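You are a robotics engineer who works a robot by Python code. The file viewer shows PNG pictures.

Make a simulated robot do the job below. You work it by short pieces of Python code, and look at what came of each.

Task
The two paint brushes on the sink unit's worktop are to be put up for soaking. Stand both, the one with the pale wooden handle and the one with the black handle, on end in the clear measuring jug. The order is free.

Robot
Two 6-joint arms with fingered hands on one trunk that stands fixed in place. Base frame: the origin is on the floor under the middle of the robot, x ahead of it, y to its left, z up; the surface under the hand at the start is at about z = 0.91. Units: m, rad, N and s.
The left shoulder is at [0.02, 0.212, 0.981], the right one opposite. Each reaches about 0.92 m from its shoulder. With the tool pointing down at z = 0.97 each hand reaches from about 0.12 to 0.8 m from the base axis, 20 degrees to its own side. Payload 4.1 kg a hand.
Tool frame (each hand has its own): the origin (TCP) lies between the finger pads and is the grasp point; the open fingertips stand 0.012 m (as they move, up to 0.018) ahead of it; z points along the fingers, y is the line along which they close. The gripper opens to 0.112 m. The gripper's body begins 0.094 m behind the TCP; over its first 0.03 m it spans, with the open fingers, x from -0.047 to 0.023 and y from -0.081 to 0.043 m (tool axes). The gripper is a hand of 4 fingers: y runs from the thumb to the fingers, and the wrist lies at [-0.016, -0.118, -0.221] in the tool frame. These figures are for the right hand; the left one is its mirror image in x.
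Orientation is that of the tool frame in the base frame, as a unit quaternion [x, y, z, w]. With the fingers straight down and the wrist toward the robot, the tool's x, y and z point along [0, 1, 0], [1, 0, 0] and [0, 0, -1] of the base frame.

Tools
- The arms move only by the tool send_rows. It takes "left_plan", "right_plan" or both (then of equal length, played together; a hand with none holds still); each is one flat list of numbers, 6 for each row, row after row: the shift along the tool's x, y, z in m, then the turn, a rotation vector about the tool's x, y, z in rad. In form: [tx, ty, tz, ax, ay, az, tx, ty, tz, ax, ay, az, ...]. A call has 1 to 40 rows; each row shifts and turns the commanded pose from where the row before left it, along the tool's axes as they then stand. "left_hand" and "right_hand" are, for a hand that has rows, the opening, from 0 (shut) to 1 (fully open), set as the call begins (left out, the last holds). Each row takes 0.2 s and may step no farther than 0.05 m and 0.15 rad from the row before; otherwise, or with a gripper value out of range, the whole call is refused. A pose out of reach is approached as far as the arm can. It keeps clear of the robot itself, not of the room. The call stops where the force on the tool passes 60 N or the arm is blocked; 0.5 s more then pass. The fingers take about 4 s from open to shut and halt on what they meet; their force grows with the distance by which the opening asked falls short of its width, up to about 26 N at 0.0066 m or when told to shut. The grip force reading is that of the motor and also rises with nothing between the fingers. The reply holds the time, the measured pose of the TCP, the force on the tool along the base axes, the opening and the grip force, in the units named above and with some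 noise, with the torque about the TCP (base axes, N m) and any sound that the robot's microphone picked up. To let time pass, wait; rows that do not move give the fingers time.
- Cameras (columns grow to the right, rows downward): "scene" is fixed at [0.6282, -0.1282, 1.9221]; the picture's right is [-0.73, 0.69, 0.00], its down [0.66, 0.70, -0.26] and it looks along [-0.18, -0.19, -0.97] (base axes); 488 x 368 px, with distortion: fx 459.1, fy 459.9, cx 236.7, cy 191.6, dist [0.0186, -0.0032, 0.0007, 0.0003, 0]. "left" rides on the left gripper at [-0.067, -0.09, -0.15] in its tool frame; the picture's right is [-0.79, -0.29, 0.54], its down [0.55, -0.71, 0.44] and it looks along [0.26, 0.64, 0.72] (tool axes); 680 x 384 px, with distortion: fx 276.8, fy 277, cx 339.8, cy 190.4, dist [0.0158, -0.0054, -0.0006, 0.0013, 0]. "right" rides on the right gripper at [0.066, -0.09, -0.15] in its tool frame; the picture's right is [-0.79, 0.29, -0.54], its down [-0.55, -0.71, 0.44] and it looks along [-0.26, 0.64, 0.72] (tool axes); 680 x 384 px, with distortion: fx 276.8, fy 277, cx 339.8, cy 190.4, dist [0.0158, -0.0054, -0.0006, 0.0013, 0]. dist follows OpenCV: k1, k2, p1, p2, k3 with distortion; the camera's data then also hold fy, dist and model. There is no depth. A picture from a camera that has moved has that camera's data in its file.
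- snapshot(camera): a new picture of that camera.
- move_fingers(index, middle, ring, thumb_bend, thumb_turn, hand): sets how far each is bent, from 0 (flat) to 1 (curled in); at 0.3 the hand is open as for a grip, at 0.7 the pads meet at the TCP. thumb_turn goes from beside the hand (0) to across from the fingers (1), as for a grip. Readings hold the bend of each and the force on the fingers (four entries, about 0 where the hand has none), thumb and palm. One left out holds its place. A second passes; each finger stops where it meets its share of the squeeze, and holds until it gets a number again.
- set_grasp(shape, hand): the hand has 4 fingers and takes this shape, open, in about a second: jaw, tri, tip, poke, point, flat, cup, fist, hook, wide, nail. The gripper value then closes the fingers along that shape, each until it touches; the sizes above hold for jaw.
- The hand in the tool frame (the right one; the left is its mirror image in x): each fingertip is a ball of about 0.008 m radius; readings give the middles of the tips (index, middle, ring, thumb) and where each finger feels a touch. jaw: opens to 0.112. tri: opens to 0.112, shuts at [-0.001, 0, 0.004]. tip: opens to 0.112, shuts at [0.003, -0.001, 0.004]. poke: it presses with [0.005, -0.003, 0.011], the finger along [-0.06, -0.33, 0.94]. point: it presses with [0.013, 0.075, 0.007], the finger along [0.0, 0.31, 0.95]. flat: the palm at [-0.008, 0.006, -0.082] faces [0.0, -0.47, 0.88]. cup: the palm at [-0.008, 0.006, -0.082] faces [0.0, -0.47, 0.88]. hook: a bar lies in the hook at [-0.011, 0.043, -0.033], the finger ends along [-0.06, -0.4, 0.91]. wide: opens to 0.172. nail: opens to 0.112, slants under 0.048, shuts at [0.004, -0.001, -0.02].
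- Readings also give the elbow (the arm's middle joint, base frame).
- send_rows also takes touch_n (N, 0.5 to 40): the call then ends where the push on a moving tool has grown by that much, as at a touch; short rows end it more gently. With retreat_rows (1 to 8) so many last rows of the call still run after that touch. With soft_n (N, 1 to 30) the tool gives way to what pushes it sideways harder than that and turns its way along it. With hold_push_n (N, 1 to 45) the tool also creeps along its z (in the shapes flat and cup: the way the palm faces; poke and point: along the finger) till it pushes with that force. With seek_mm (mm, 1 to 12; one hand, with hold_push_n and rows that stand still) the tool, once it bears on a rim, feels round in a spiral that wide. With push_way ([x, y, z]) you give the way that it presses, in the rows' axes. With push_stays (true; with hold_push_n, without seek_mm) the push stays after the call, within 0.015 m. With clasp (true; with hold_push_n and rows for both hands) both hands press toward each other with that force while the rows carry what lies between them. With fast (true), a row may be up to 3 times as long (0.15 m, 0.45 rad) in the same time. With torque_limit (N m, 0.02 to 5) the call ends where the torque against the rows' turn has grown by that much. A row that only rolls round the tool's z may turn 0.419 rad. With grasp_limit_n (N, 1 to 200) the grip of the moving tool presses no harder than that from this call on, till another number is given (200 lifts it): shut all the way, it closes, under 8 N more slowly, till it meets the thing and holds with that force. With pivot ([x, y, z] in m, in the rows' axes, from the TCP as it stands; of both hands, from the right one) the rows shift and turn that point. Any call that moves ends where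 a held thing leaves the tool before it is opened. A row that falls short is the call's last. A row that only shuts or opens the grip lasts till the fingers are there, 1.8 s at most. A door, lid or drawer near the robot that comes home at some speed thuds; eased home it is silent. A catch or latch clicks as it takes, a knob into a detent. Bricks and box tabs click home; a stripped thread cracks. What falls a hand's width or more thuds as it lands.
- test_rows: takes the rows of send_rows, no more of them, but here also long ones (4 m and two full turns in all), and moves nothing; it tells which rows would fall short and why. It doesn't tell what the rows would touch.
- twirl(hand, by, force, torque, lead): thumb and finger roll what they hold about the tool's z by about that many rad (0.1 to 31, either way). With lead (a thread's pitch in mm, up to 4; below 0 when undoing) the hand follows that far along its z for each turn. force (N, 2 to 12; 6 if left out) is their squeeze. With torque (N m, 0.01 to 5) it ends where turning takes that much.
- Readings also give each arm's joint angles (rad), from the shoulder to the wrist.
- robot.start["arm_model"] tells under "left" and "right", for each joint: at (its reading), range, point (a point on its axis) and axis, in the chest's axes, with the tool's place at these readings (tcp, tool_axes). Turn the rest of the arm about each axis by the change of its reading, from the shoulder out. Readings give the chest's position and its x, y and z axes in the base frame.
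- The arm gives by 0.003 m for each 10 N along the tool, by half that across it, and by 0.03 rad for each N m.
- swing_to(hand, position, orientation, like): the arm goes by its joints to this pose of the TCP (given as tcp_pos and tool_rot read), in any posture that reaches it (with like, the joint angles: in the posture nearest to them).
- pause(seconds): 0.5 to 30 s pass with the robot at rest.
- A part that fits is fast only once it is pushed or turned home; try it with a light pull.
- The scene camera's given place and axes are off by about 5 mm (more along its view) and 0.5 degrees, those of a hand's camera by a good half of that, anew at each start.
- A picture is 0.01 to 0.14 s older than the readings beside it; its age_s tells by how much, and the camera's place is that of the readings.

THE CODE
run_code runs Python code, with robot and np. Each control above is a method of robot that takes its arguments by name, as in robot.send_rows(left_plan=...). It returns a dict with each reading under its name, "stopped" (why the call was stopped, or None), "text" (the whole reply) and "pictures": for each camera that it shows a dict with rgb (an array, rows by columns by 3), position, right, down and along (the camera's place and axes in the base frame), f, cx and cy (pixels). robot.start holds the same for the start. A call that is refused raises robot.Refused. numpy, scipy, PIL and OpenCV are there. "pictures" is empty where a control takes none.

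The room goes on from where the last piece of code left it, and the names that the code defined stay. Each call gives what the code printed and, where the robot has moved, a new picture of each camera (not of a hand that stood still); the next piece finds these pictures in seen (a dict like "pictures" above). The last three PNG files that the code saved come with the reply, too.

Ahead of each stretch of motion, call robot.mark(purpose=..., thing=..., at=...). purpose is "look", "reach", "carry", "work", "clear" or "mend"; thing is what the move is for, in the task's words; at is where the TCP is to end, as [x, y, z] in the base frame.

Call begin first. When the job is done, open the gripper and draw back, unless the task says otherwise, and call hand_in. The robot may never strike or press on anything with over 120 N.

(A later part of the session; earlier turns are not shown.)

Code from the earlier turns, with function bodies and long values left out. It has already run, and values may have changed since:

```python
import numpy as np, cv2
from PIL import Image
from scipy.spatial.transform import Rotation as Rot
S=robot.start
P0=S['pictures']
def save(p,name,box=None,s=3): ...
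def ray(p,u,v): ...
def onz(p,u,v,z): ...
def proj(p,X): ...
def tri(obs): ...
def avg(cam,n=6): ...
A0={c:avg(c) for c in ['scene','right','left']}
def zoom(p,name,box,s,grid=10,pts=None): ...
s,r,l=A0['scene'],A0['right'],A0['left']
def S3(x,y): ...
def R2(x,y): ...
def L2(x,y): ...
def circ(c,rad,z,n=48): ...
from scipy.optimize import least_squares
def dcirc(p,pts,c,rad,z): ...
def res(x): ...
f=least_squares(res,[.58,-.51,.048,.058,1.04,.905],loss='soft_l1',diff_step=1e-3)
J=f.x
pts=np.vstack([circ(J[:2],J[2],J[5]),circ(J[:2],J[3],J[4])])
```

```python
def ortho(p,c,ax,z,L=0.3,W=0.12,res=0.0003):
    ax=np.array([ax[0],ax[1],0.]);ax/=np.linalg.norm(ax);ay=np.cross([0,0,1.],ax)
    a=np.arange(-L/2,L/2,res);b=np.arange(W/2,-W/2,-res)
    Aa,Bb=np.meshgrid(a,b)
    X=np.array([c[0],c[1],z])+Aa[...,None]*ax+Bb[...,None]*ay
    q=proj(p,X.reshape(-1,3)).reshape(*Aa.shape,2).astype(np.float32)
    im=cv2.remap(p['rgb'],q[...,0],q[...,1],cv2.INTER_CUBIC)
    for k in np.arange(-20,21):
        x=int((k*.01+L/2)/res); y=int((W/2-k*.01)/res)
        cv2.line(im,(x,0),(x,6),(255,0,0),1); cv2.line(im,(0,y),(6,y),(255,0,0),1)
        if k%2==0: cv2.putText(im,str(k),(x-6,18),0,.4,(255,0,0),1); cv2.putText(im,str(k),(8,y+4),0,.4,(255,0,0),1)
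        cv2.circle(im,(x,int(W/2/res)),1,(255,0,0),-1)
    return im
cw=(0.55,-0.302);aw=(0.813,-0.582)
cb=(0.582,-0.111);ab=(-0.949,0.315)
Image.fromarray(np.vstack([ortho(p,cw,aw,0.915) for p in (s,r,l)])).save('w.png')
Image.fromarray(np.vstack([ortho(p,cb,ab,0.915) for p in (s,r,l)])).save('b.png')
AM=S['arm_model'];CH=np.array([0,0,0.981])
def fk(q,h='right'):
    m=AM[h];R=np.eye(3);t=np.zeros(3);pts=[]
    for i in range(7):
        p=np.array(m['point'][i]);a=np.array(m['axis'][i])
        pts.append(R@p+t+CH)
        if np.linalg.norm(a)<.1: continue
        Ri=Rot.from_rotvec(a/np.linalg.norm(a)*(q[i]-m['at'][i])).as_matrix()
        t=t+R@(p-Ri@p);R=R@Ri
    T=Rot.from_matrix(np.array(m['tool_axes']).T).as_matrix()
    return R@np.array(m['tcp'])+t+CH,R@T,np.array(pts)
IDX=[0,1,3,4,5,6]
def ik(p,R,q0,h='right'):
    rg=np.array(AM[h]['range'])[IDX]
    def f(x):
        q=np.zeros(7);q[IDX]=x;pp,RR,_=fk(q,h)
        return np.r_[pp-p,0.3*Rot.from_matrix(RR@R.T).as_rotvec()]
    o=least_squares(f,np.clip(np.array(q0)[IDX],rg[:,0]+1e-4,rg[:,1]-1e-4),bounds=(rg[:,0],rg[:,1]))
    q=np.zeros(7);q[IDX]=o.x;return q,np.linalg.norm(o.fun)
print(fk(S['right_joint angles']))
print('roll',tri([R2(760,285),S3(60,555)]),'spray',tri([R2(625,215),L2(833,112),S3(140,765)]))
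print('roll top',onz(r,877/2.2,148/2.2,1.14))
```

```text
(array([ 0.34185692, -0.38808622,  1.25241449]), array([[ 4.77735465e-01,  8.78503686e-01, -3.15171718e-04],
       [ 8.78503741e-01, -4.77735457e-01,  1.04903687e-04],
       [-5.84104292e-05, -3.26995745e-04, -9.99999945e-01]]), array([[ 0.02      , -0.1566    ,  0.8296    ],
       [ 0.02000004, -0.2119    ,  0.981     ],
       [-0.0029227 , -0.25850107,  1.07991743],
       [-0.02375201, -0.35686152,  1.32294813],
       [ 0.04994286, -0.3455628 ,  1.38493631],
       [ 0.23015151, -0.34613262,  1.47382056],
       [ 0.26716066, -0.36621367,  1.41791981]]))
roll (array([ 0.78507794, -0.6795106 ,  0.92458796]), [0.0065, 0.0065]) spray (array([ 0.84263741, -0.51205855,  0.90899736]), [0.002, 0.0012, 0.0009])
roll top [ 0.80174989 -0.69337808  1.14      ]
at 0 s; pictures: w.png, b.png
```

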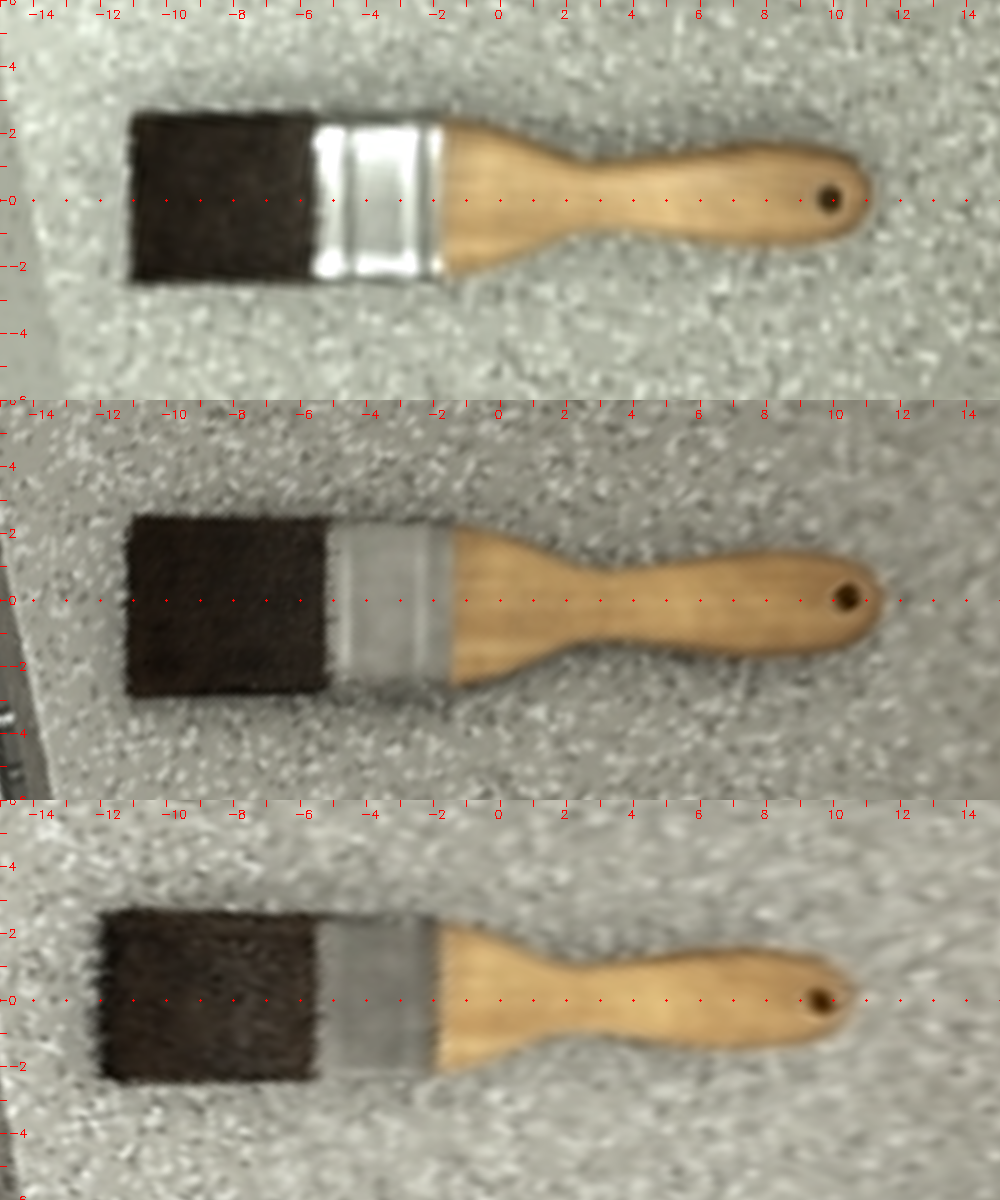

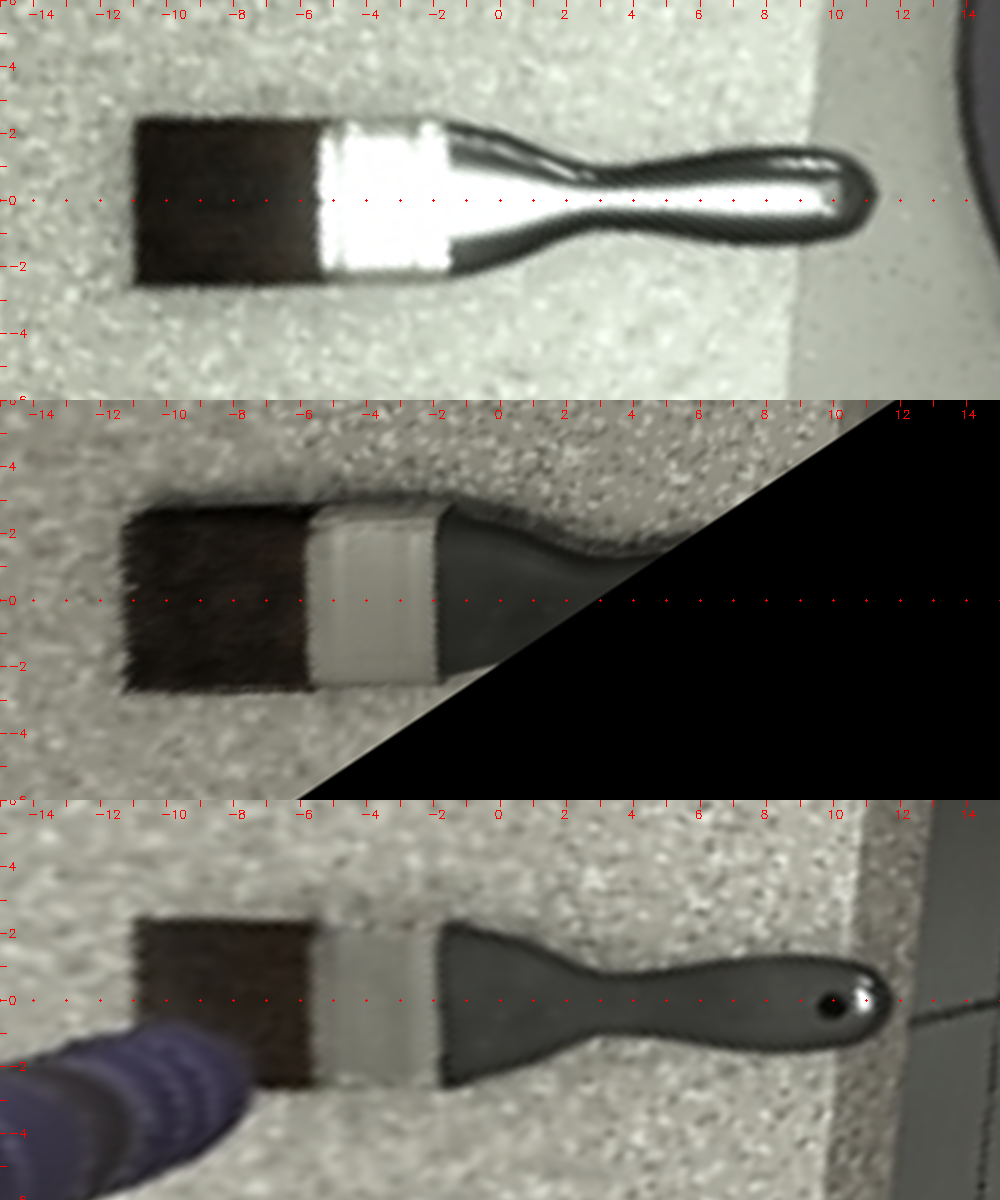

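```python
from scipy.spatial.transform import Slerp
np.set_printoptions(precision=4,suppress=True,linewidth=160)
UP=np.array([0,0,1.])
def unit(v): v=np.array(v,float); return v/np.linalg.norm(v)
def Rxz(x,z): x=unit(x);z=unit(z);return np.stack([x,np.cross(z,x),z],1)
def Rjug(head,lean,sx):
    h=np.array([np.cos(np.radians(head)),np.sin(np.radians(head)),0]);a=np.radians(lean)
    return Rxz(sx*(UP*np.cos(a)+h*np.sin(a)),h*np.cos(a)-UP*np.sin(a))
def follow(q,p0,R0,p1,R1,n=20,h='right'):
    sl=Slerp([0,1],Rot.from_matrix([R0,R1]));Q=[];e=0
    for t in np.linspace(0,1,n+1)[1:]:
        q,er=ik(p0+(p1-p0)*t,sl(t).as_matrix(),q,h);Q.append(q);e=max(e,er)
    return np.array(Q),e
q0=np.array(S['right_joint angles']);p0,R0,_=fk(q0)
AW=unit([*aw,0]);AB=unit([*ab,0])
gw=np.array([*cw,0.918])+AW*0.07;gb=np.array([*cb,0.918])+AB*0.08
for nm,g,ax,sx in [('wood+',gw,AW,1),('wood-',gw,AW,-1),('black+',gb,AB,1),('black-',gb,AB,-1)]:
    Rg=Rxz(sx*ax,-UP)
    Q,e=follow(q0,p0,R0,g,Rg,10);print(nm,Q[-1],round(e,4))
    for head in [-120,-90,-60,-30,0,30]:
        Rj=Rjug(head,10,sx);pj=np.array([.583,-.517,1.27])
        Q2,e2=follow(Q[-1],g+[0,0,.1],Rg,pj,Rj,14)
        Q3,e3=follow(Q2[-1],pj,Rj,pj-[0,0,.18],Rj,3)
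        print('   ',head,'turn',round(np.degrees(Rot.from_matrix(Rj@Rg.T).magnitude())),Q2[-1].round(2),Q3[-1].round(2),round(e2,3),round(e3,3),'maxstep',np.abs(np.diff(Q2,axis=0)).max().round(2))
```

```text
wood+ [-0.1148  1.1164  0.      0.6464 -0.811   1.8893  2.3233] 0.0
    -120 turn 111 [ 0.11  1.22  0.    0.03 -2.15  2.01  2.73] [ 0.18  1.41  0.    0.03 -1.88  2.01  3.  ] 0.185 0.181 maxstep 0.85
    -90 turn 94 [-0.01  1.1   0.    0.26 -1.93  2.01  2.88] [ 0.08  1.42  0.    0.03 -1.82  2.01  3.  ] 0.068 0.055 maxstep 0.58
    -60 turn 83 [-0.08  0.84  0.    0.71 -1.77  1.81  3.  ] [ 0.03  1.4   0.    0.03 -1.77  1.78  2.93] 0.021 0.066 maxstep 0.19
    -30 turn 80 [-0.05  0.34  0.    1.4  -1.7   1.29  3.  ] [ 0.06  0.46  0.    1.48 -1.6   1.21  3.  ] 0.059 0.146 maxstep 0.27
    0 turn 86 [ 0.2   0.07  0.    1.69 -1.8   0.5   3.  ] [ 0.32  0.17  0.    1.8  -1.8   0.43  3.  ] 0.048 0.131 maxstep 0.32
    30 turn 100 [ 0.48  0.09  0.    1.7  -1.2  -0.33  2.26] [ 0.55  0.26  0.    1.98 -0.62 -0.68  1.59] 0.003 0.0 maxstep 0.5
wood- [ 0.1982  0.7243  0.      1.0017  0.2842  1.1097 -1.3011] 0.0
    -120 turn 111 [-0.09  0.83  0.    0.67 -1.78  1.51 -0.  ] [ 0.03  0.75  0.    1.4  -1.83  1.55  0.66] 0.0 0.0 maxstep 0.21
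    -90 turn 94 [-0.03  0.31  0.    1.55 -1.93  1.03  0.33] [ 0.16  0.42  0.    1.93 -2.3   1.15  0.9 ] 0.0 0.0 maxstep 0.2
    -60 turn 83 [ 0.28  0.07  0.    1.69 -2.55  0.24  0.77] [ 0.36  0.24  0.    1.98 -2.86  0.64  1.13] 0.0 0.037 maxstep 0.42
    -30 turn 80 [ 0.36  0.12  0.    1.2   0.81  0.6  -2.61] [ 0.5   0.23  0.    1.42  1.13  0.57 -3.  ] 0.0 0.05 maxstep 0.19
    0 turn 86 [ 0.61  0.52  0.    0.37  1.07  1.51 -2.57] [ 0.71  0.55  0.    0.84  1.13  1.41 -3.  ] 0.0 0.03 maxstep 0.17
    30 turn 100 [ 0.7   0.74  0.    0.03  1.38  1.91 -2.52] [ 0.76  0.96  0.    0.03  1.31  2.   -2.76] 0.079 0.059 maxstep 0.28
black+ [-0.2607  0.5568  0.      1.64    0.3194  0.7112 -1.2433] 0.0
    -120 turn 107 [ 0.1   1.04  0.    0.45 -1.83  2.01 -3.  ] [ 0.17  1.39  0.    0.12 -1.75  2.01 -3.  ] 0.255 0.202 maxstep 0.78
    -90 turn 127 [-0.01  0.88  0.    0.77 -1.76  2.01 -3.  ] [ 0.08  1.27  0.    0.38 -1.7   2.01 -3.  ] 0.169 0.071 maxstep 0.64
    -60 turn 148 [-0.08  0.65  0.    1.15 -1.74  1.81 -3.  ] [ 0.02  0.74  0.    1.54 -1.66  1.79 -2.51] 0.101 0.0 maxstep 0.43
    -30 turn 171 [ 0.    0.27  0.    1.71 -1.91  1.29 -2.88] [ 0.17  0.43  0.    2.05 -2.14  1.39 -2.36] 0.044 0.0 maxstep 0.34
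    0 turn 166 [ 0.54  0.04  0.    1.58  2.86  0.09 -1.69] [ 0.69  0.23  0.    1.97  2.86  0.7  -1.74] 0.05 0.051 maxstep 0.46
    30 turn 143 [0.42 0.13 0.   1.29 0.81 0.35 0.32] [ 0.73  0.29  0.    1.62  1.94  0.6  -0.94] 0.0 0.0 maxstep 0.39
black- [-0.5974  0.9269  0.      1.356  -0.602   1.6727  2.7307] 0.0
    -120 turn 107 [-0.09  0.83  0.    0.67 -1.78  1.51 -0.  ] [ 0.03  0.75  0.    1.4  -1.83  1.55  0.66] 0.039 0.0 maxstep 0.38
    -90 turn 127 [-0.03  0.31  0.    1.55 -1.93  1.03  0.33] [ 0.16  0.42  0.    1.93 -2.3   1.15  0.9 ] 0.012 0.0 maxstep 0.2
    -60 turn 148 [ 0.28  0.07  0.    1.69 -2.55  0.24  0.77] [ 0.36  0.24  0.    1.98 -2.86  0.64  1.13] 0.0 0.037 maxstep 0.33
    -30 turn 171 [ 0.49  0.08  0.    1.64 -1.67 -0.56 -0.24] [ 0.53  0.2   0.    2.02 -1.01 -0.73 -1.07] 0.043 0.0 maxstep 2.33
    0 turn 166 [0.68 0.26 0.   1.15 1.34 1.25 3.  ] [0.74 0.47 0.   1.11 1.24 1.32 3.  ] 0.091 0.063 maxstep 0.16
    30 turn 143 [0.72 0.46 0.   0.84 1.29 1.73 3.  ] [0.76 0.71 0.   0.7  1.18 1.82 3.  ] 0.143 0.116 maxstep 0.17
at 0 s; pictures: none, as the robot has not moved
```

```python
def allik(p,R,h='right'):
    sols=[]
    for q5 in [-2,0,2]:
      for q6 in [-1,1]:
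        for q7 in [-2.3,0,2.3]:
            q,e=ik(p,R,[0.2 if h=='right' else -0.9,.5,0,1.4,q5,q6,q7],h)
            if e<1e-3 and not any(np.abs(q-s_).max()<.05 for s_ in sols): sols.append(q)
    return sols
import time;t0=time.time()
for sx,heads in [(1,[-60,-40,-20,0,20,40]),(-1,[-110,-90,-75,-60,-45,-30,-15,0])]:
    for head in heads:
        print(sx,head,'hi',[q[IDX].round(2).tolist() for q in allik(np.array([.583,-.517,1.25]),Rjug(head,8,sx))],'lo',[q[IDX].round(2).tolist() for q in allik(np.array([.583,-.517,1.09]),Rjug(head,14,sx))])
print(time.time()-t0)
```

```text
1 -60 hi [[-0.06, 0.67, 1.18, -1.75, 1.82, -2.94], [-0.11, 0.73, 0.63, 1.29, -1.76, -0.3]] lo [[0.01, 0.73, 1.51, -1.61, 1.76, -2.59], [-0.01, 0.78, 1.0, 1.45, -1.74, 0.08]]
1 -40 hi [[-0.02, 0.39, 1.64, -1.87, 1.5, -2.81], [-0.09, 0.44, 1.16, 1.34, -1.45, -0.11]] lo [[0.08, 0.51, 1.9, -1.89, 1.49, -2.49], [0.01, 0.55, 1.44, 1.34, -1.43, 0.23]]
1 -20 hi [[0.12, 0.18, 1.87, -2.11, 1.08, -2.72], [-0.01, 0.22, 1.43, 1.3, -1.03, -0.06]] lo [[0.26, 0.33, 2.11, -2.3, 1.17, -2.41], [0.09, 0.37, 1.72, 1.12, -1.09, 0.33]]
1 0 hi [[0.38, 0.06, 1.88, -2.6, 0.55, -2.44], [0.17, 0.09, 1.53, 1.27, -0.5, -0.07]] lo [[0.22, 0.25, 1.87, 0.74, -0.72, 0.53]]
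1 20 hi [[0.29, 0.08, 1.59, 0.32, -0.09, 0.83], [0.36, 0.09, 1.46, 0.98, 0.05, 0.17]] lo [[0.4, 0.22, 1.96, -0.09, -0.53, 1.16], [0.69, 0.23, 1.77, 2.35, 0.47, -1.35]]
1 40 hi [[0.62, 0.17, 1.64, -1.44, -0.63, 2.46], [0.57, 0.22, 1.16, 1.1, 0.65, 0.05]] lo [[0.66, 0.3, 1.89, -1.09, -0.7, 1.9], [0.72, 0.33, 1.43, 1.5, 0.67, -0.57]]
-1 -110 hi [[-0.06, 0.57, 1.25, -1.85, 1.4, 0.28], [-0.12, 0.63, 0.71, 1.39, -1.34, 2.93]] lo [[-0.02, 0.65, 1.13, 1.37, -1.32, -2.84], [0.04, 0.61, 1.61, -1.9, 1.38, 0.75]]
-1 -90 hi [[0.0, 0.31, 1.63, -2.02, 1.04, 0.42]] lo [[0.01, 0.44, 1.5, 1.21, -1.0, -2.7], [0.15, 0.4, 1.91, -2.24, 1.09, 0.89]]
-1 -75 hi [[0.13, 0.17, 1.77, -2.24, 0.7, 0.55]] lo [[0.07, 0.31, 1.68, 1.0, -0.73, -2.58], [0.29, 0.29, 2.01, -2.61, 0.82, 1.05]]
-1 -60 hi [[0.33, 0.08, 1.72, -2.84, 0.27, 1.04], [0.19, 0.1, 1.41, 1.71, -0.23, 2.76]] lo [[0.16, 0.22, 1.82, 0.6, -0.48, -2.28]]
-1 -45 hi [] lo [[0.3, 0.17, 1.98, -0.26, -0.45, -1.56], [0.53, 0.2, 1.7, 2.02, 0.39, 2.41]]
-1 -30 hi [[0.48, 0.07, 1.73, -1.48, -0.56, -0.47], [0.4, 0.12, 1.28, 0.99, 0.58, -2.82]] lo [[0.53, 0.19, 1.99, -1.1, -0.66, -0.94], [0.59, 0.23, 1.54, 1.46, 0.63, 2.9]]
-1 -15 hi [[0.66, 0.19, 1.5, -1.77, -0.98, -0.23], [0.55, 0.24, 1.02, 1.07, 1.03, -2.85]] lo [[0.71, 0.29, 1.81, -1.6, -0.95, -0.61]]
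-1 0 hi [[0.74, 0.39, 1.12, -1.91, -1.36, -0.07], [0.64, 0.46, 0.58, 1.12, 1.45, -2.73]] lo [[0.8, 0.44, 1.49, -1.89, -1.26, -0.42]]
7.922344446182251
at 0 s; pictures: none, as the robot has not moved
```

```python
ql0=np.array(S['left_joint angles'])
for sx in [1,-1]:
    print('grasp',sx,[q[IDX].round(2).tolist() for q in allik(gb,Rxz(sx*AB,-UP),'left')])
for sx,heads in [(1,[-60,-30]),(-1,[-100,-80,-60])]:
    for head in heads:
        print(sx,head,'hi',[q[IDX].round(2).tolist() for q in allik(np.array([.583,-.517,1.25]),Rjug(head,8,sx),'left')],'lo',[q[IDX].round(2).tolist() for q in allik(np.array([.583,-.517,1.09]),Rjug(head,14,sx),'left')])
print(fk([-0.5974,0.9269,0,1.356,-0.602,1.6727,2.7307])[2])
print(fk([-0.2607,0.5568,0,1.64,0.3194,0.7112,-1.2433])[2])
print(fk(ql0,'left')[2])
```

```text
grasp 1 [[-0.86, 1.1, 1.18, -0.74, 1.58, 2.36], [-0.72, 1.14, 0.8, 2.3, -1.74, -1.12]]
grasp -1 [[-0.31, 0.93, 1.24, -2.79, -1.1, 1.41], [-0.51, 0.95, 1.06, 0.35, 1.2, -1.49]]
1 -60 hi [] lo []
1 -30 hi [] lo []
-1 -100 hi [] lo []
-1 -80 hi [] lo []
-1 -60 hi [] lo []
[[ 0.02   -0.1566  0.8296]
 [ 0.02   -0.2119  0.981 ]
 [ 0.0938 -0.1877  1.0613]
 [ 0.2842 -0.1098  1.2252]
 [ 0.36   -0.0505  1.2137]
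 [ 0.5277  0.0316  1.1394]
 [ 0.5144 -0.0084  1.0835]]
[[ 0.02   -0.1566  0.8296]
 [ 0.02   -0.2119  0.981 ]
 [ 0.077  -0.2301  1.0753]
 [ 0.2398 -0.2586  1.2799]
 [ 0.3308 -0.2278  1.2665]
 [ 0.4844 -0.2032  1.1393]
 [ 0.4977 -0.1632  1.0835]]
[[0.02   0.1566 0.8296]
 [0.02   0.2119 0.981 ]
 [0.0264 0.2365 1.0897]
 [0.0561 0.2613 1.35  ]
 [0.0952 0.1864 1.3975]
 [0.2236 0.04   1.447 ]
 [0.2606 0.0198 1.3911]]
at 0 s; pictures: none, as the robot has not moved
```

```python
print('handle top',tri([(s,131,194),(r,283,129)]))
print('handle out',tri([(s,130,202),(r,273,124),(l,409,28)]))
print('handle low',tri([(r,257,152),(l,421,66)]))
def Rgrasp(ax,tilt=3):
    return Rxz(-ax,-UP)@Rot.from_rotvec([0,np.radians(tilt),0]).as_matrix()
Rw=Rgrasp(AW);gw=np.array([*cw,0.922])+AW*0.064
qw,e=ik(gw,Rw,[0.2,.72,0,1,.28,1.1,-1.3]);print(Rw,qw,e)
def axes(q,h='right'):
    m=AM[h];R=np.eye(3);o=[]
    for i in range(7):
        a=np.array(m['axis'][i]);o.append(R@a)
        if np.linalg.norm(a)>.1: R=R@Rot.from_rotvec(unit(a)*(q[i]-m['at'][i])).as_matrix()
    return np.array(o)
def skel(q,h='right'):
    p,R,P=fk(q,h);a=axes(q,h)
    fe=P[4]+a[4]*((P[5]-P[4])@a[4])
    sg=1 if h=='right' else -1
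    return dict(elbow=P[3],fore=P[4],fend=fe,wrist=P[5],flange=P[6],palm=p+R@[-.014*sg,-.02,-.11],cam=p+R@[.066*sg,-.09,-.15],tcp=p)
JC=np.array([.583,-.517])
hd=unit([.44,.9,0])
jugpts=np.vstack([circ(JC,.058,1.052),circ(JC,.053,.98)]+[[*(JC+hd[:2]*d),1.045] for d in np.arange(.06,.11,.01)])
for k,v in skel(qw).items(): print(k,v,np.linalg.norm(jugpts-v,axis=1).min().round(3))
sk=skel(q0)
zoom(s,'s.png',(190,0,460,130),5,pts=np.array(list(sk.values())))
```

```text
handle top (array([ 0.6197, -0.4457,  1.0397]), [0.0034, 0.0034])
handle out (array([ 0.629 , -0.4352,  1.0357]), [0.0041, 0.0024, 0.0062])
handle low (array([ 0.6302, -0.4345,  0.942 ]), [0.0003, 0.0003])
[[-0.812   0.5821 -0.0426]
 [ 0.5813  0.8131  0.0305]
 [ 0.0523  0.     -0.9986]] [ 0.2005  0.7417  0.      0.9517  0.2937  1.1817 -1.2671] 2.5520556213276482e-11
elbow [ 0.2926 -0.3497  1.1968] 0.313
fore [ 0.3844 -0.3757  1.214 ] 0.246
fend [ 0.5701 -0.4031  1.1791] 0.139
wrist [ 0.556  -0.4517  1.1422] 0.091
flange [ 0.5782 -0.4158  1.0864] 0.055
palm [ 0.6064 -0.367   1.0311] 0.065
cam [ 0.5024 -0.3786  1.0752] 0.105
tcp [ 0.602  -0.3393  0.922 ] 0.139
at 0 s; pictures: s.png
```

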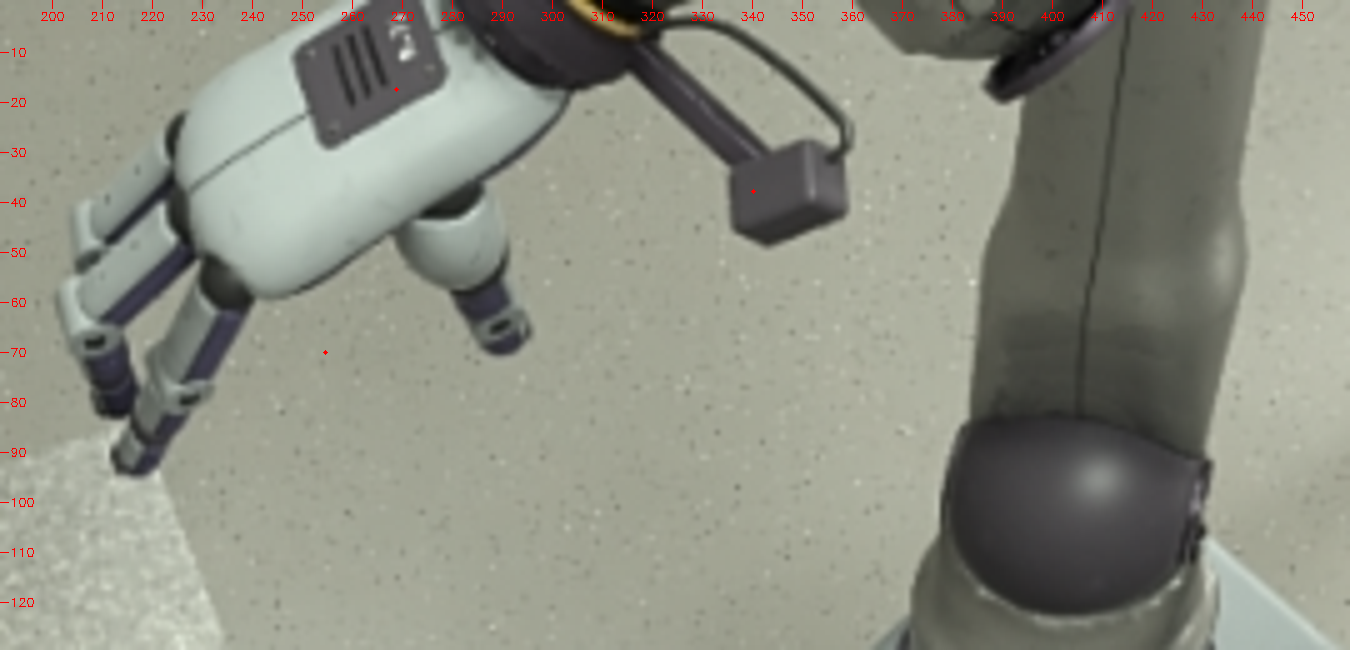

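```python
def pose(o,h='right'): return np.array(o[h+'_tcp_pos']),Rot.from_quat(o[h+'_tool_rot']).as_matrix()
CMD={h:pose(S,h) for h in ['left','right']}
LAST=S
def rows_of(poses,h='right',start=None):
    p,R=start or CMD[h];rows=[]
    for p1,R1 in poses:
        rows.append(np.r_[R.T@(p1-p),Rot.from_matrix(R.T@R1).as_rotvec()]);p,R=p1,R1
    return np.array(rows)
def ease(n,a=.25,b=.25):
    t=np.linspace(0,1,2001);v=np.minimum(1,np.minimum((t+1e-3)/max(a,1e-6),(1.001-t)/max(b,1e-6)));v=np.sin(v*np.pi/2)
    c=np.cumsum(v);c=(c-c[0])/(c[-1]-c[0]);return np.interp(np.arange(1,n+1)/n,t,c)
def bez(P,t):
    P=[np.array(p,float) for p in P]
    while len(P)>1: P=[a*(1-t)+b*t for a,b in zip(P,P[1:])]
    return P[0]
def slerp(Ra,Rb,t): return Ra@Rot.from_rotvec(Rot.from_matrix(Ra.T@Rb).as_rotvec()*t).as_matrix()
def curve(P,R1,n,h='right',rt=lambda t:t,**k):
    p,R=CMD[h];return [(bez([p]+list(P),t),slerp(R,R1,rt(t))) for t in ease(n,**k)]
def check(poses,q=None,h='right',start=None,extra=None):
    q=np.array(LAST[h+'_joint angles']) if q is None else q
    rw=rows_of(poses,h,start)
    for (p,R),w in zip(poses,rw):
        q,e=ik(p,R,q,h);sk=skel(q,h)
        d={k:np.linalg.norm(jugpts-v,axis=1).min() for k,v in sk.items()};k=min(d,key=d.get)
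        print(p.round(3),q[IDX].round(2),'e%.3f'%e,'step %.3f %.3f'%(np.linalg.norm(w[:3]),np.linalg.norm(w[3:])),k,'%.3f'%d[k],extra(p,R,q) if extra else '')
    return q
def show(o,h='right'):
    print('t',o['t'],'stopped',o['stopped'])
    for k in o:
        if k.startswith(h) or 'sound' in k: print(' ',k,o[k])
def go(poses,h='right',hand=None,**k):
    global LAST
    a={h+'_plan':rows_of(poses,h).ravel().tolist()}
    if hand is not None: a[h+'_hand']=hand
    o=robot.send_rows(**a,**k);LAST=o
    CMD[h]=poses[-1] if not o['stopped'] else pose(o,h)
    show(o,h);p,R=pose(o,h);print('  off',p-poses[-1][0],Rot.from_matrix(R@poses[-1][1].T).as_rotvec())
    return o
Rw=Rgrasp(AW,1)
pre=np.array([gw[0],gw[1],0.965])
path=curve([[.50,-.34,1.22],[pre[0],pre[1],1.12],pre],Rw,16,rt=lambda t:min(1,t*1.1))
check(path)
print(robot.test_rows(right_plan=rows_of(path).ravel().tolist())['text'])
```

```text
[ 0.349 -0.387  1.251] [-0.39 -0.21  1.57 -0.78  1.42  0.73] e0.000 step 0.008 0.024 tcp 0.290 
[ 0.368 -0.381  1.247] [-0.36 -0.17  1.55 -0.74  1.36  0.66] e0.000 step 0.021 0.068 tcp 0.276 
[ 0.396 -0.373  1.238] [-0.31 -0.12  1.51 -0.67  1.28  0.54] e0.000 step 0.030 0.101 tcp 0.257 
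[ 0.428 -0.365  1.226] [-0.25 -0.05  1.45 -0.58  1.21  0.38] e0.000 step 0.034 0.118 tcp 0.236 
[ 0.457 -0.359  1.211] [-0.2   0.03  1.39 -0.48  1.15  0.22] e0.000 step 0.034 0.121 tcp 0.215 
[ 0.484 -0.353  1.195] [-0.15  0.1   1.32 -0.37  1.12  0.04] e0.000 step 0.032 0.121 tcp 0.195 
[ 0.509 -0.349  1.176] [-0.1   0.18  1.25 -0.26  1.1  -0.14] e0.000 step 0.031 0.121 tcp 0.176 
[ 0.531 -0.346  1.155] [-0.06  0.26  1.17 -0.15  1.11 -0.33] e0.000 step 0.031 0.121 tcp 0.159 
[ 0.551 -0.343  1.131] [-0.01  0.34  1.1  -0.05  1.13 -0.5 ] e0.000 step 0.030 0.121 tcp 0.143 
[ 0.567 -0.342  1.106] [ 0.03  0.42  1.02  0.04  1.17 -0.67] e0.000 step 0.030 0.121 tcp 0.121 
[ 0.58  -0.34   1.079] [ 0.07  0.5   0.94  0.12  1.22 -0.83] e0.000 step 0.031 0.121 tcp 0.104 
[ 0.591 -0.34   1.049] [ 0.1   0.58  0.88  0.18  1.27 -0.97] e0.000 step 0.031 0.121 tcp 0.095 
[ 0.598 -0.339  1.019] [ 0.13  0.66  0.82  0.23  1.33 -1.11] e0.000 step 0.031 0.118 tcp 0.096 
[ 0.601 -0.339  0.991] [ 0.15  0.69  0.84  0.25  1.3  -1.19] e0.000 step 0.028 0.047 palm 0.087 
[ 0.602 -0.339  0.972] [ 0.16  0.69  0.89  0.26  1.25 -1.21] e0.000 step 0.019 0.000 palm 0.076 
[ 0.602 -0.339  0.965] [ 0.17  0.69  0.91  0.27  1.23 -1.22] e0.000 step 0.007 0.000 palm 0.073 
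every row is in reach
right fingertips at the last pose, as now bent (base frame): [[0.629, -0.281, 0.96], [0.648, -0.293, 0.959], [0.667, -0.307, 0.963], [0.565, -0.391, 0.962]]
at 0 s; pictures: scene
```

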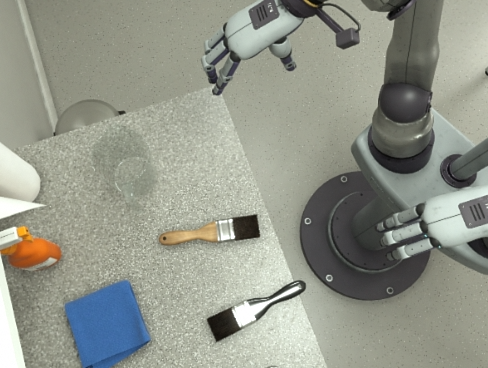

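```python
robot.mark(purpose="reach",thing="paint brush with the pale wooden handle",at=[float(gw[0]),float(gw[1]),0.922])
o=go(path,hand=0.44)
print(o['text'])
```

```text
t 3.6 stopped None
  right_tcp_pos [0.6024, -0.3385, 0.9664]
  right_tool_rot [0.305, 0.952, 0.003, -0.009]
  right_contact_force [0.1, -0.5, -0.2]
  right_torque [-0.03, 0.02, -0.01]
  right_grip_width 0.0493
  right_gripper_force 0.1
  right_shape jaw
  right_bend [0.52, 0.52, 0.52, 0.53, 1.0]
  right_finger forces [0.1, 0.0, 0.0, 0.0, 0.0, 0.0]
  right_fingertips [[0.0087, 0.032, 0.0036], [-0.0114, 0.033, 0.0041], [-0.0312, 0.0342, 0.0009], [0.0003, -0.0332, 0.0031]]
  right_joint angles [0.166, 0.695, 0.0, 0.909, 0.264, 1.236, -1.222]
  right_elbow [0.2817, -0.3433, 1.2134]
  right joints allow a turn about the tool's z of [0.698, -0.349]
  off [0.0004 0.0008 0.0014] [0.0011 0.0011 0.0012]
t: 3.6
left_tcp_pos: [0.3182, -0.0326, 1.226]
left_tool_rot: [0.86, 0.51, -0.001, 0.0]
left_contact_force: [0.3, -0.4, 0.4]
left_torque: [0.02, 0.01, 0.02]
left_grip_width: 0.1117
left_gripper_force: 0.1
left_shape: jaw
left_bend: [0.3, 0.3, 0.3, 0.3, 0.97]
left_finger forces: [0.0, 0.0, 0.0, 0.0, 0.1, 0.0]
left_fingertips: [[-0.0117, 0.0638, 0.0041], [0.0111, 0.0639, 0.0034], [0.0345, 0.0644, 0.0001], [0.0004, -0.0645, 0.002]]
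left_joint angles: [-1.147, 0.14, 0.0, 1.618, -0.546, 1.192, 0.703]
left_elbow: [0.056, 0.2604, 1.3488]
right_tcp_pos: [0.6024, -0.3385, 0.9664]
right_tool_rot: [0.305, 0.952, 0.003, -0.009]
right_contact_force: [0.1, -0.5, -0.2]
right_torque: [-0.03, 0.02, -0.01]
right_grip_width: 0.0493
right_gripper_force: 0.1
right_shape: jaw
right_bend: [0.52, 0.52, 0.52, 0.53, 1.0]
right_finger forces: [0.1, 0.0, 0.0, 0.0, 0.0, 0.0]
right_fingertips: [[0.0087, 0.032, 0.0036], [-0.0114, 0.033, 0.0041], [-0.0312, 0.0342, 0.0009], [0.0003, -0.0332, 0.0031]]
right_joint angles: [0.166, 0.695, 0.0, 0.909, 0.264, 1.236, -1.222]
right_elbow: [0.2817, -0.3433, 1.2134]
right joints allow a turn about the tool's z of: [0.698, -0.349]
chest position: [0.0007, -0.0005, 0.9808]
chest axes: [[1.0, 0.0, 0.0], [0.0, 1.0, 0.0], [0.0, 0.0, 1.0]]
at 4 s; pictures: scene, right
```

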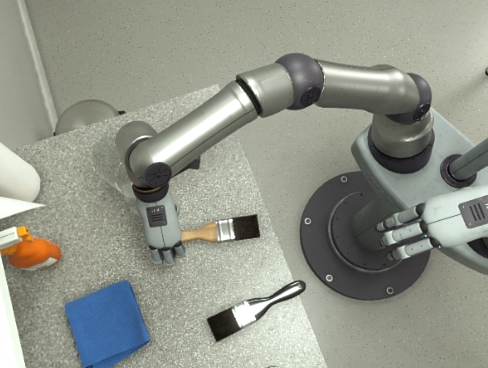

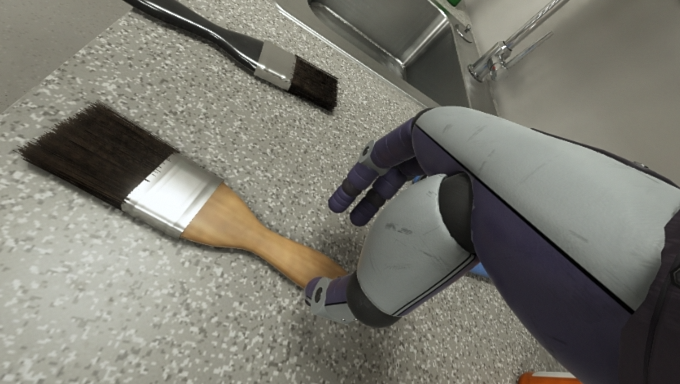

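```python
r1=avg('right',4);s1=avg('scene',4)
save(r1,'r.png',box=(0,0,420,340),s=3.4)
Image.fromarray(np.vstack([ortho(r1,cw,aw,0.915),ortho(r,cw,aw,0.915),ortho(r1,cb,ab,0.915)])).save('w.png')
zoom(s1,'s.png',(80,100,230,280),6,pts=np.vstack([np.array(list(skel(o['right_joint angles']).values())),circ(JC,.058,1.05)]))
# worktop height by texture match
for c in [(0.52,-0.19),(0.47,-0.33),(0.60,-0.22),(0.53,-0.36)]:
    out=[]
    for z in np.arange(.895,.916,.0025):
        a=cv2.GaussianBlur(cv2.cvtColor(ortho(r1,c,(1,0),z,.09,.09,.0005),cv2.COLOR_RGB2GRAY),(0,0),1.5)[50:130,50:130]
        b=cv2.cvtColor(ortho(r,c,(1,0),z,.09,.09,.0005),cv2.COLOR_RGB2GRAY)[25:155,25:155]
        m=cv2.matchTemplate(b,a,cv2.TM_CCOEFF_NORMED);_,v,_,loc=cv2.minMaxLoc(m)
        out.append((round(z,4).item(),round(v,2),(loc[0]-25)*.5,-(loc[1]-25)*.5))
    print(c,out)
```

```text
(0.52, -0.19) [(0.895, 0.14, -8.5, 10.0), (0.8975, 0.36, 7.5, -12.5), (0.9, 0.82, 6.5, -12.5), (0.9025, 0.84, 5.5, -11.0), (0.905, 0.86, 5.0, -9.5), (0.9075, 0.87, 4.0, -8.0), (0.91, 0.87, 3.0, -6.0), (0.9125, 0.89, 2.0, -4.5), (0.915, 0.89, 1.0, -2.5)]
(0.47, -0.33) [(0.895, 0.6, 11.0, -9.5), (0.8975, 0.61, 9.5, -8.5), (0.9, 0.62, 8.5, -8.0), (0.9025, 0.62, 7.0, -7.0), (0.905, 0.63, 6.0, -6.5), (0.9075, 0.62, 5.0, -5.5), (0.91, 0.61, 3.5, -5.0), (0.9125, 0.62, 2.0, -4.0), (0.915, 0.62, 1.0, -3.0)]
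(0.6, -0.22) [(0.895, 0.19, -7.5, -2.0), (0.8975, 0.53, 4.5, -12.5), (0.9, 0.83, 4.0, -12.5), (0.9025, 0.84, 3.5, -11.0), (0.905, 0.85, 3.0, -9.5), (0.9075, 0.85, 3.0, -8.0), (0.91, 0.85, 2.5, -6.5), (0.9125, 0.87, 2.0, -5.0), (0.915, 0.86, 2.0, -3.5)]
(0.53, -0.36) [(0.895, 0.65, 8.5, -8.0), (0.8975, 0.67, 7.5, -7.5), (0.9, 0.7, 7.0, -7.0), (0.9025, 0.72, 6.0, -6.5), (0.905, 0.73, 5.0, -6.0), (0.9075, 0.73, 4.5, -5.5), (0.91, 0.73, 3.5, -5.0), (0.9125, 0.71, 2.5, -4.0), (0.915, 0.7, 2.0, -3.5)]
at 4 s; pictures: r.png, w.png, s.png
```

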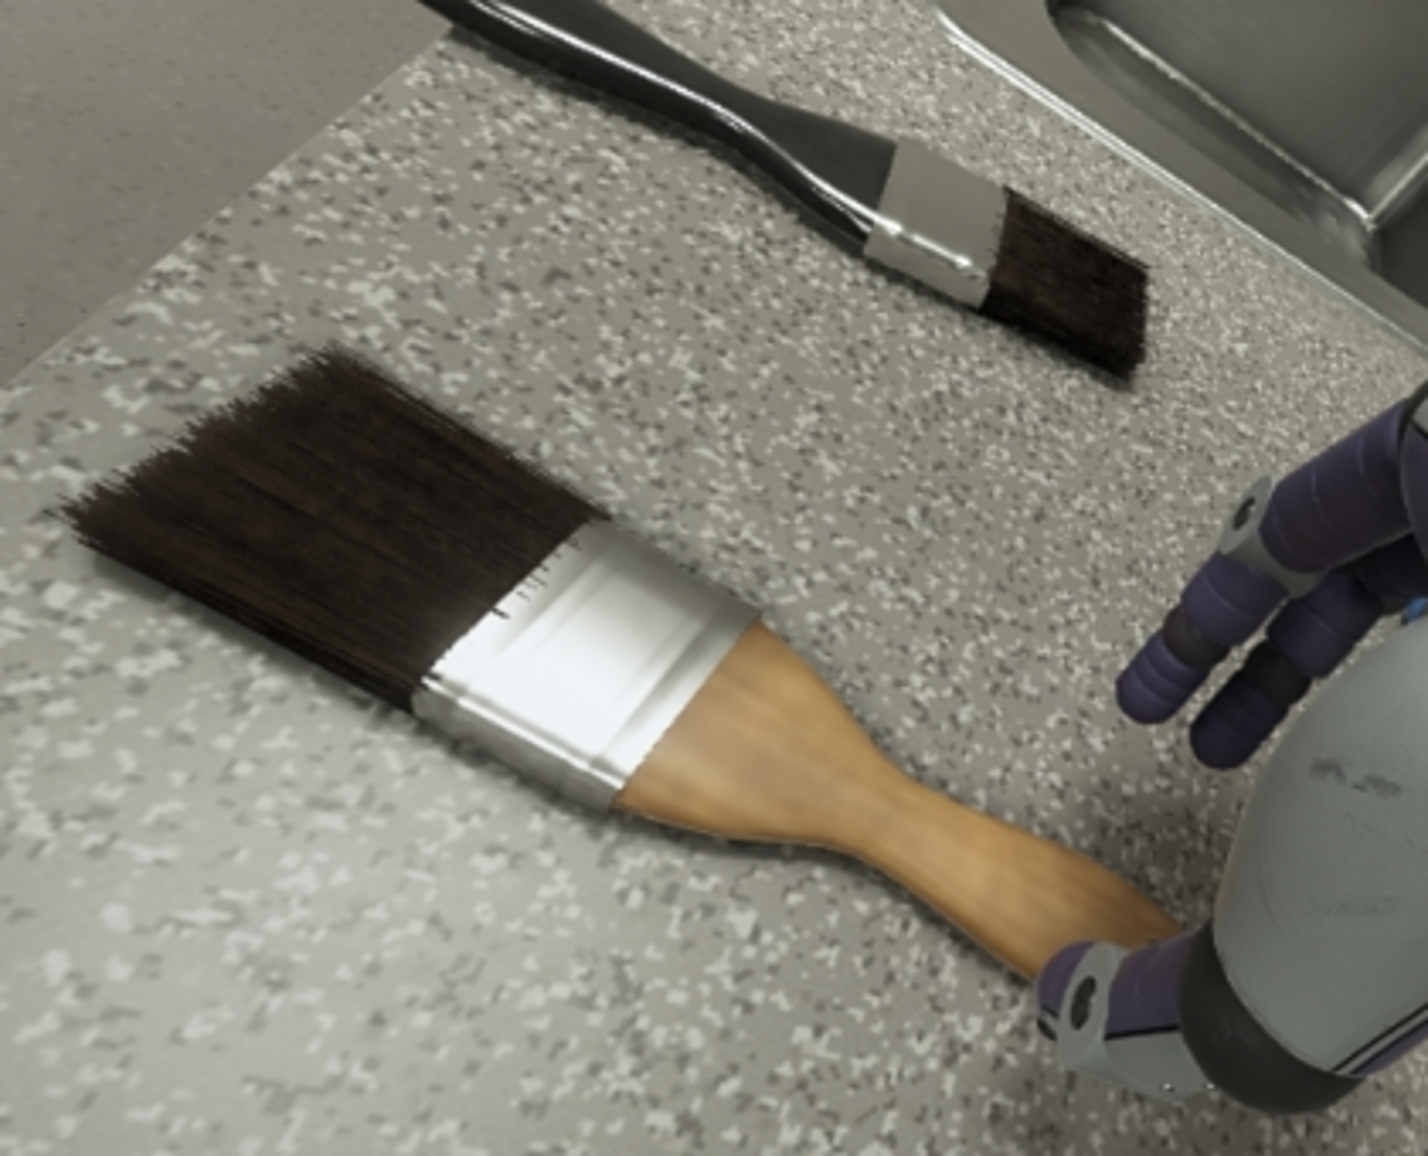

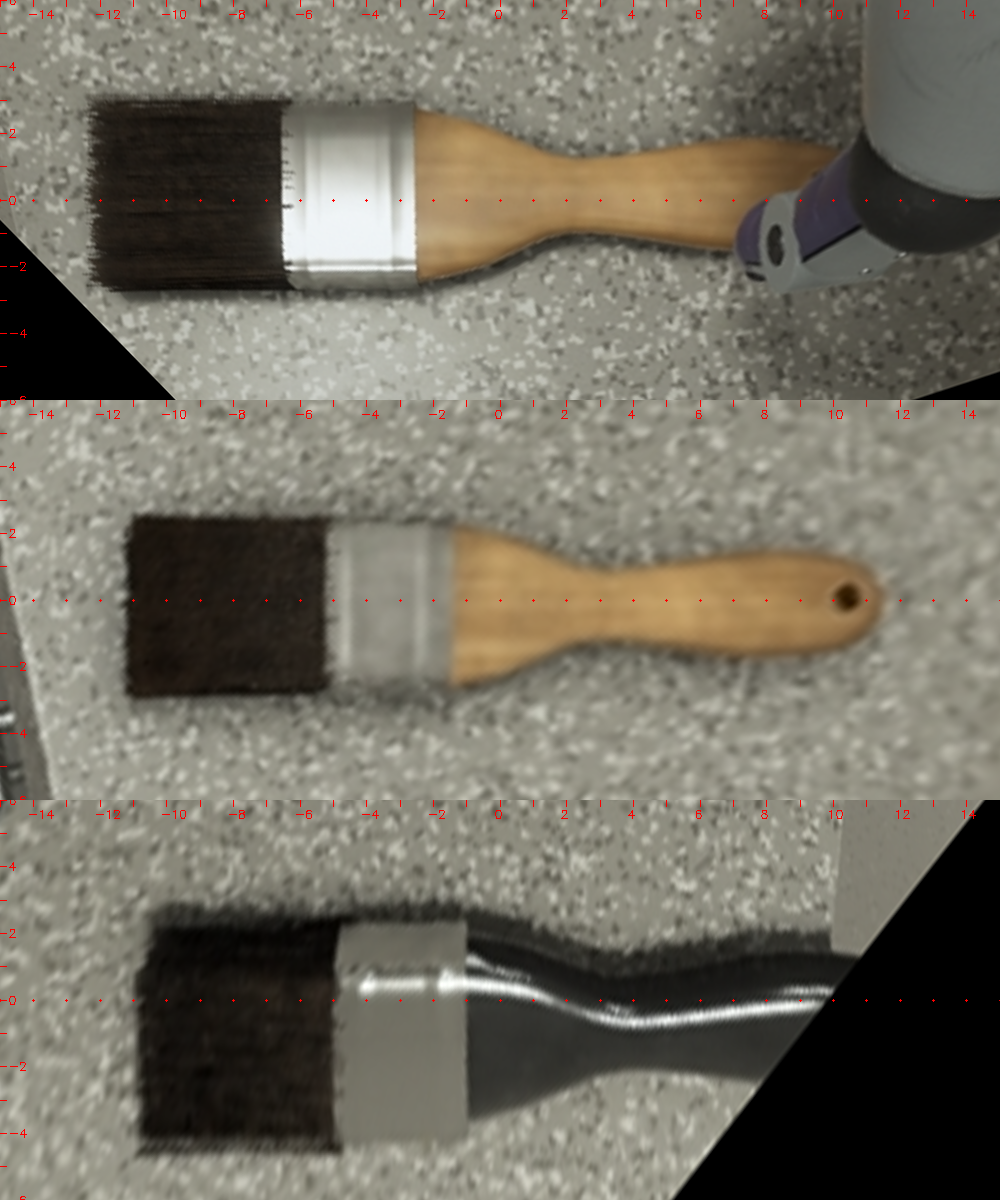

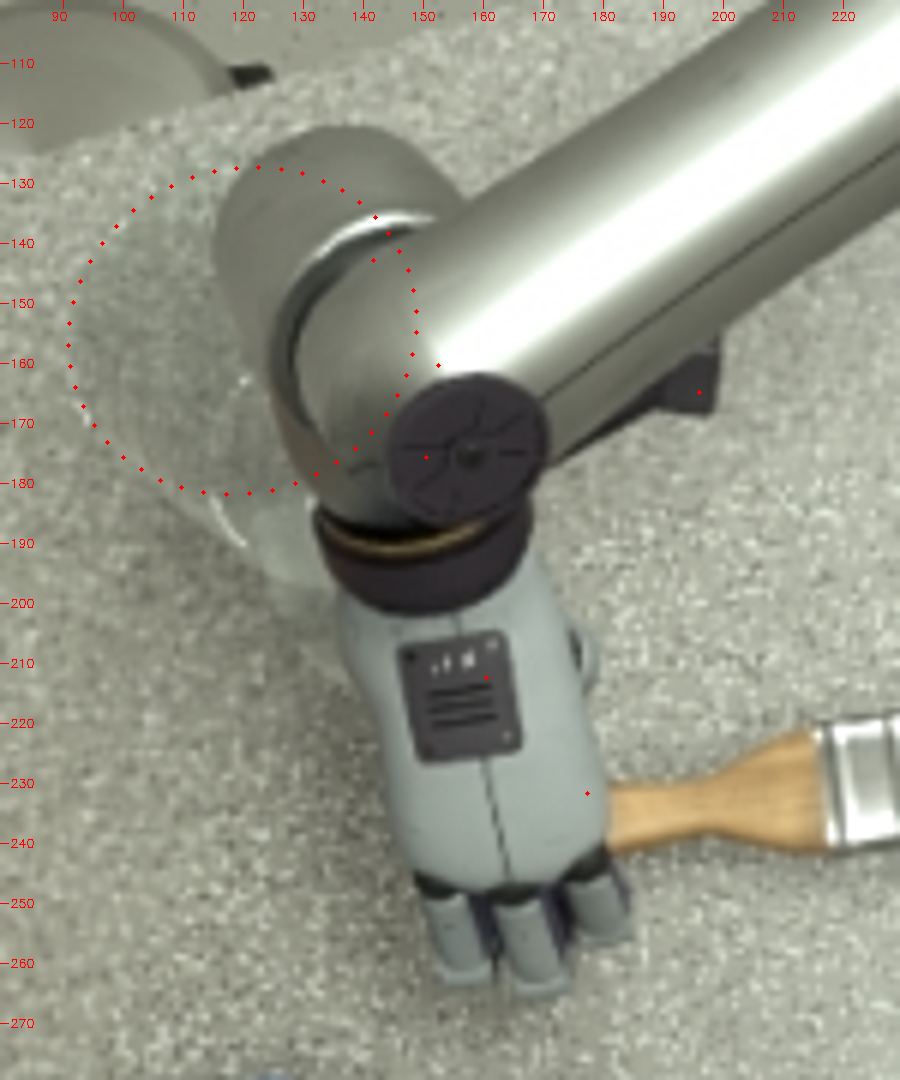

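```python
def patch(p,c,z,half,res):
    a=np.arange(-half,half+1)*res;Aa,Bb=np.meshgrid(a,a)
    X=np.stack([c[0]+Aa,c[1]+Bb,0*Aa+z],-1)
    if ((X.reshape(-1,3)-p['position'])@p['along']).min()<.03: return None
    q=proj(p,X.reshape(-1,3)).reshape(*Aa.shape,2).astype(np.float32)
    H,W=p['rgb'].shape[:2]
    if q.min()<0 or q[...,0].max()>W-1 or q[...,1].max()>H-1: return None
    g=cv2.remap(cv2.cvtColor(p['rgb'],cv2.COLOR_RGB2GRAY).astype(np.float32),q[...,0],q[...,1],cv2.INTER_CUBIC)
    return cv2.GaussianBlur(g,(0,0),1.5)-cv2.GaussianBlur(g,(0,0),7)
def matches(pa,pb,z=.91,thr=.5):
    M=[];res=.0007
    for x in np.arange(.34,.86,.04):
        for y in np.arange(-.66,0,.04):
            a=patch(pa,(x,y),z,26,res);b=patch(pb,(x,y),z,48,res)
            if a is None or b is None: continue
            m=cv2.matchTemplate(b,a,cv2.TM_CCOEFF_NORMED);_,v,_,(i,j)=cv2.minMaxLoc(m)
            m2=m.copy();m2[max(0,j-6):j+7,max(0,i-6):i+7]=-1
            if v<thr or m2.max()>v-.2 or min(i,j)==0 or max(i,j)==44: continue
            di=.5*(m[j,i-1]-m[j,i+1])/(m[j,i-1]-2*v+m[j,i+1]);dj=.5*(m[j-1,i]-m[j+1,i])/(m[j-1,i]-2*v+m[j+1,i])
            M.append(np.r_[proj(pa,[x,y,z])[0],proj(pb,[x+(i+di-22)*res,y+(j+dj-22)*res,z])[0]])
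    return np.array(M)
V={'r':(r,'right'),'r1':(r1,'right'),'l':(l,'left'),'s':(s,'scene')}
MM={}
for a,b in [('r1','r'),('r1','l'),('r1','s'),('r','l'),('r','s'),('l','s')]:
    MM[a,b]=matches(V[a][0],V[b][0]);print(a,b,len(MM[a,b]))
zoom(r1,'r.png',(300,170,390,330),7,pts=np.array(o['right_fingertips'])@pose(o)[1].T+pose(o)[0])
zoom(s,'s.png',(190,40,310,110),9,pts=np.array(S['right_fingertips'])@pose(S)[1].T+pose(S)[0])
def corr(p,x):
    q=dict(p);C=np.stack([p['right'],p['down'],p['along']],1)
    q['position']=p['position']+C@x[:3];C=C@Rot.from_rotvec(x[3:6]).as_matrix()
    q['right'],q['down'],q['along']=C.T;return q
def onzv(p,uv,z):
    K=np.array([[p['f'],0,p['cx']],[0,p['fy'],p['cy']],[0,0,1]])
    xy=cv2.undistortPoints(np.array(uv,float)[:,None],K,np.array(p['dist']))[:,0]
    d=xy[:,:1]*p['right']+xy[:,1:]*p['down']+p['along'];return p['position']+d*(z-p['position'][2])/d[:,2:]
def ba(x,zt=None):
    X={'right':x[:6],'left':x[6:12],'scene':x[12:18]};z=x[18];o_=[]
    for (a,b),M in MM.items():
        if len(M)==0: continue
        o_.append((onzv(corr(V[a][0],X[V[a][1]]),M[:,:2],z)-onzv(corr(V[b][0],X[V[b][1]]),M[:,2:],z))[:,:2].ravel()/.0015)
    o_.append(x[:18]/np.array([.003]*3+[.005]*3+[.003]*3+[.005]*3+[.005,.005,.01]+[.009]*3))
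    if zt: o_.append([(z-zt)/.0005])
    return np.concatenate(o_)
f=least_squares(ba,np.r_[np.zeros(18),.91],loss='soft_l1',x_scale=.003);print(f.x[:18].reshape(3,6),f.x[18],np.median(np.abs(f.fun))*1.5)
CAL={'right':f.x[:6],'left':f.x[6:12],'scene':f.x[12:18]}
zt=f.x[18]+.013
Image.fromarray(np.vstack([ortho(corr(V[k][0],CAL[V[k][1]]),cw,aw,zt) for k in ['r1','r','s']])).save('w.png')
```

```text
r1 r 30
r1 l 31
r1 s 31
r l 95
r s 119
l s 106
[[-0.0001  0.0019  0.0009 -0.0059 -0.0055  0.0041]
 [ 0.0025 -0.0018 -0.0036  0.0025 -0.0007 -0.0092]
 [-0.0015 -0.003   0.0008  0.0028  0.0065  0.0032]] 0.9108130450480828 0.14182285455732746
at 4 s; pictures: r.png, s.png, w.png
```

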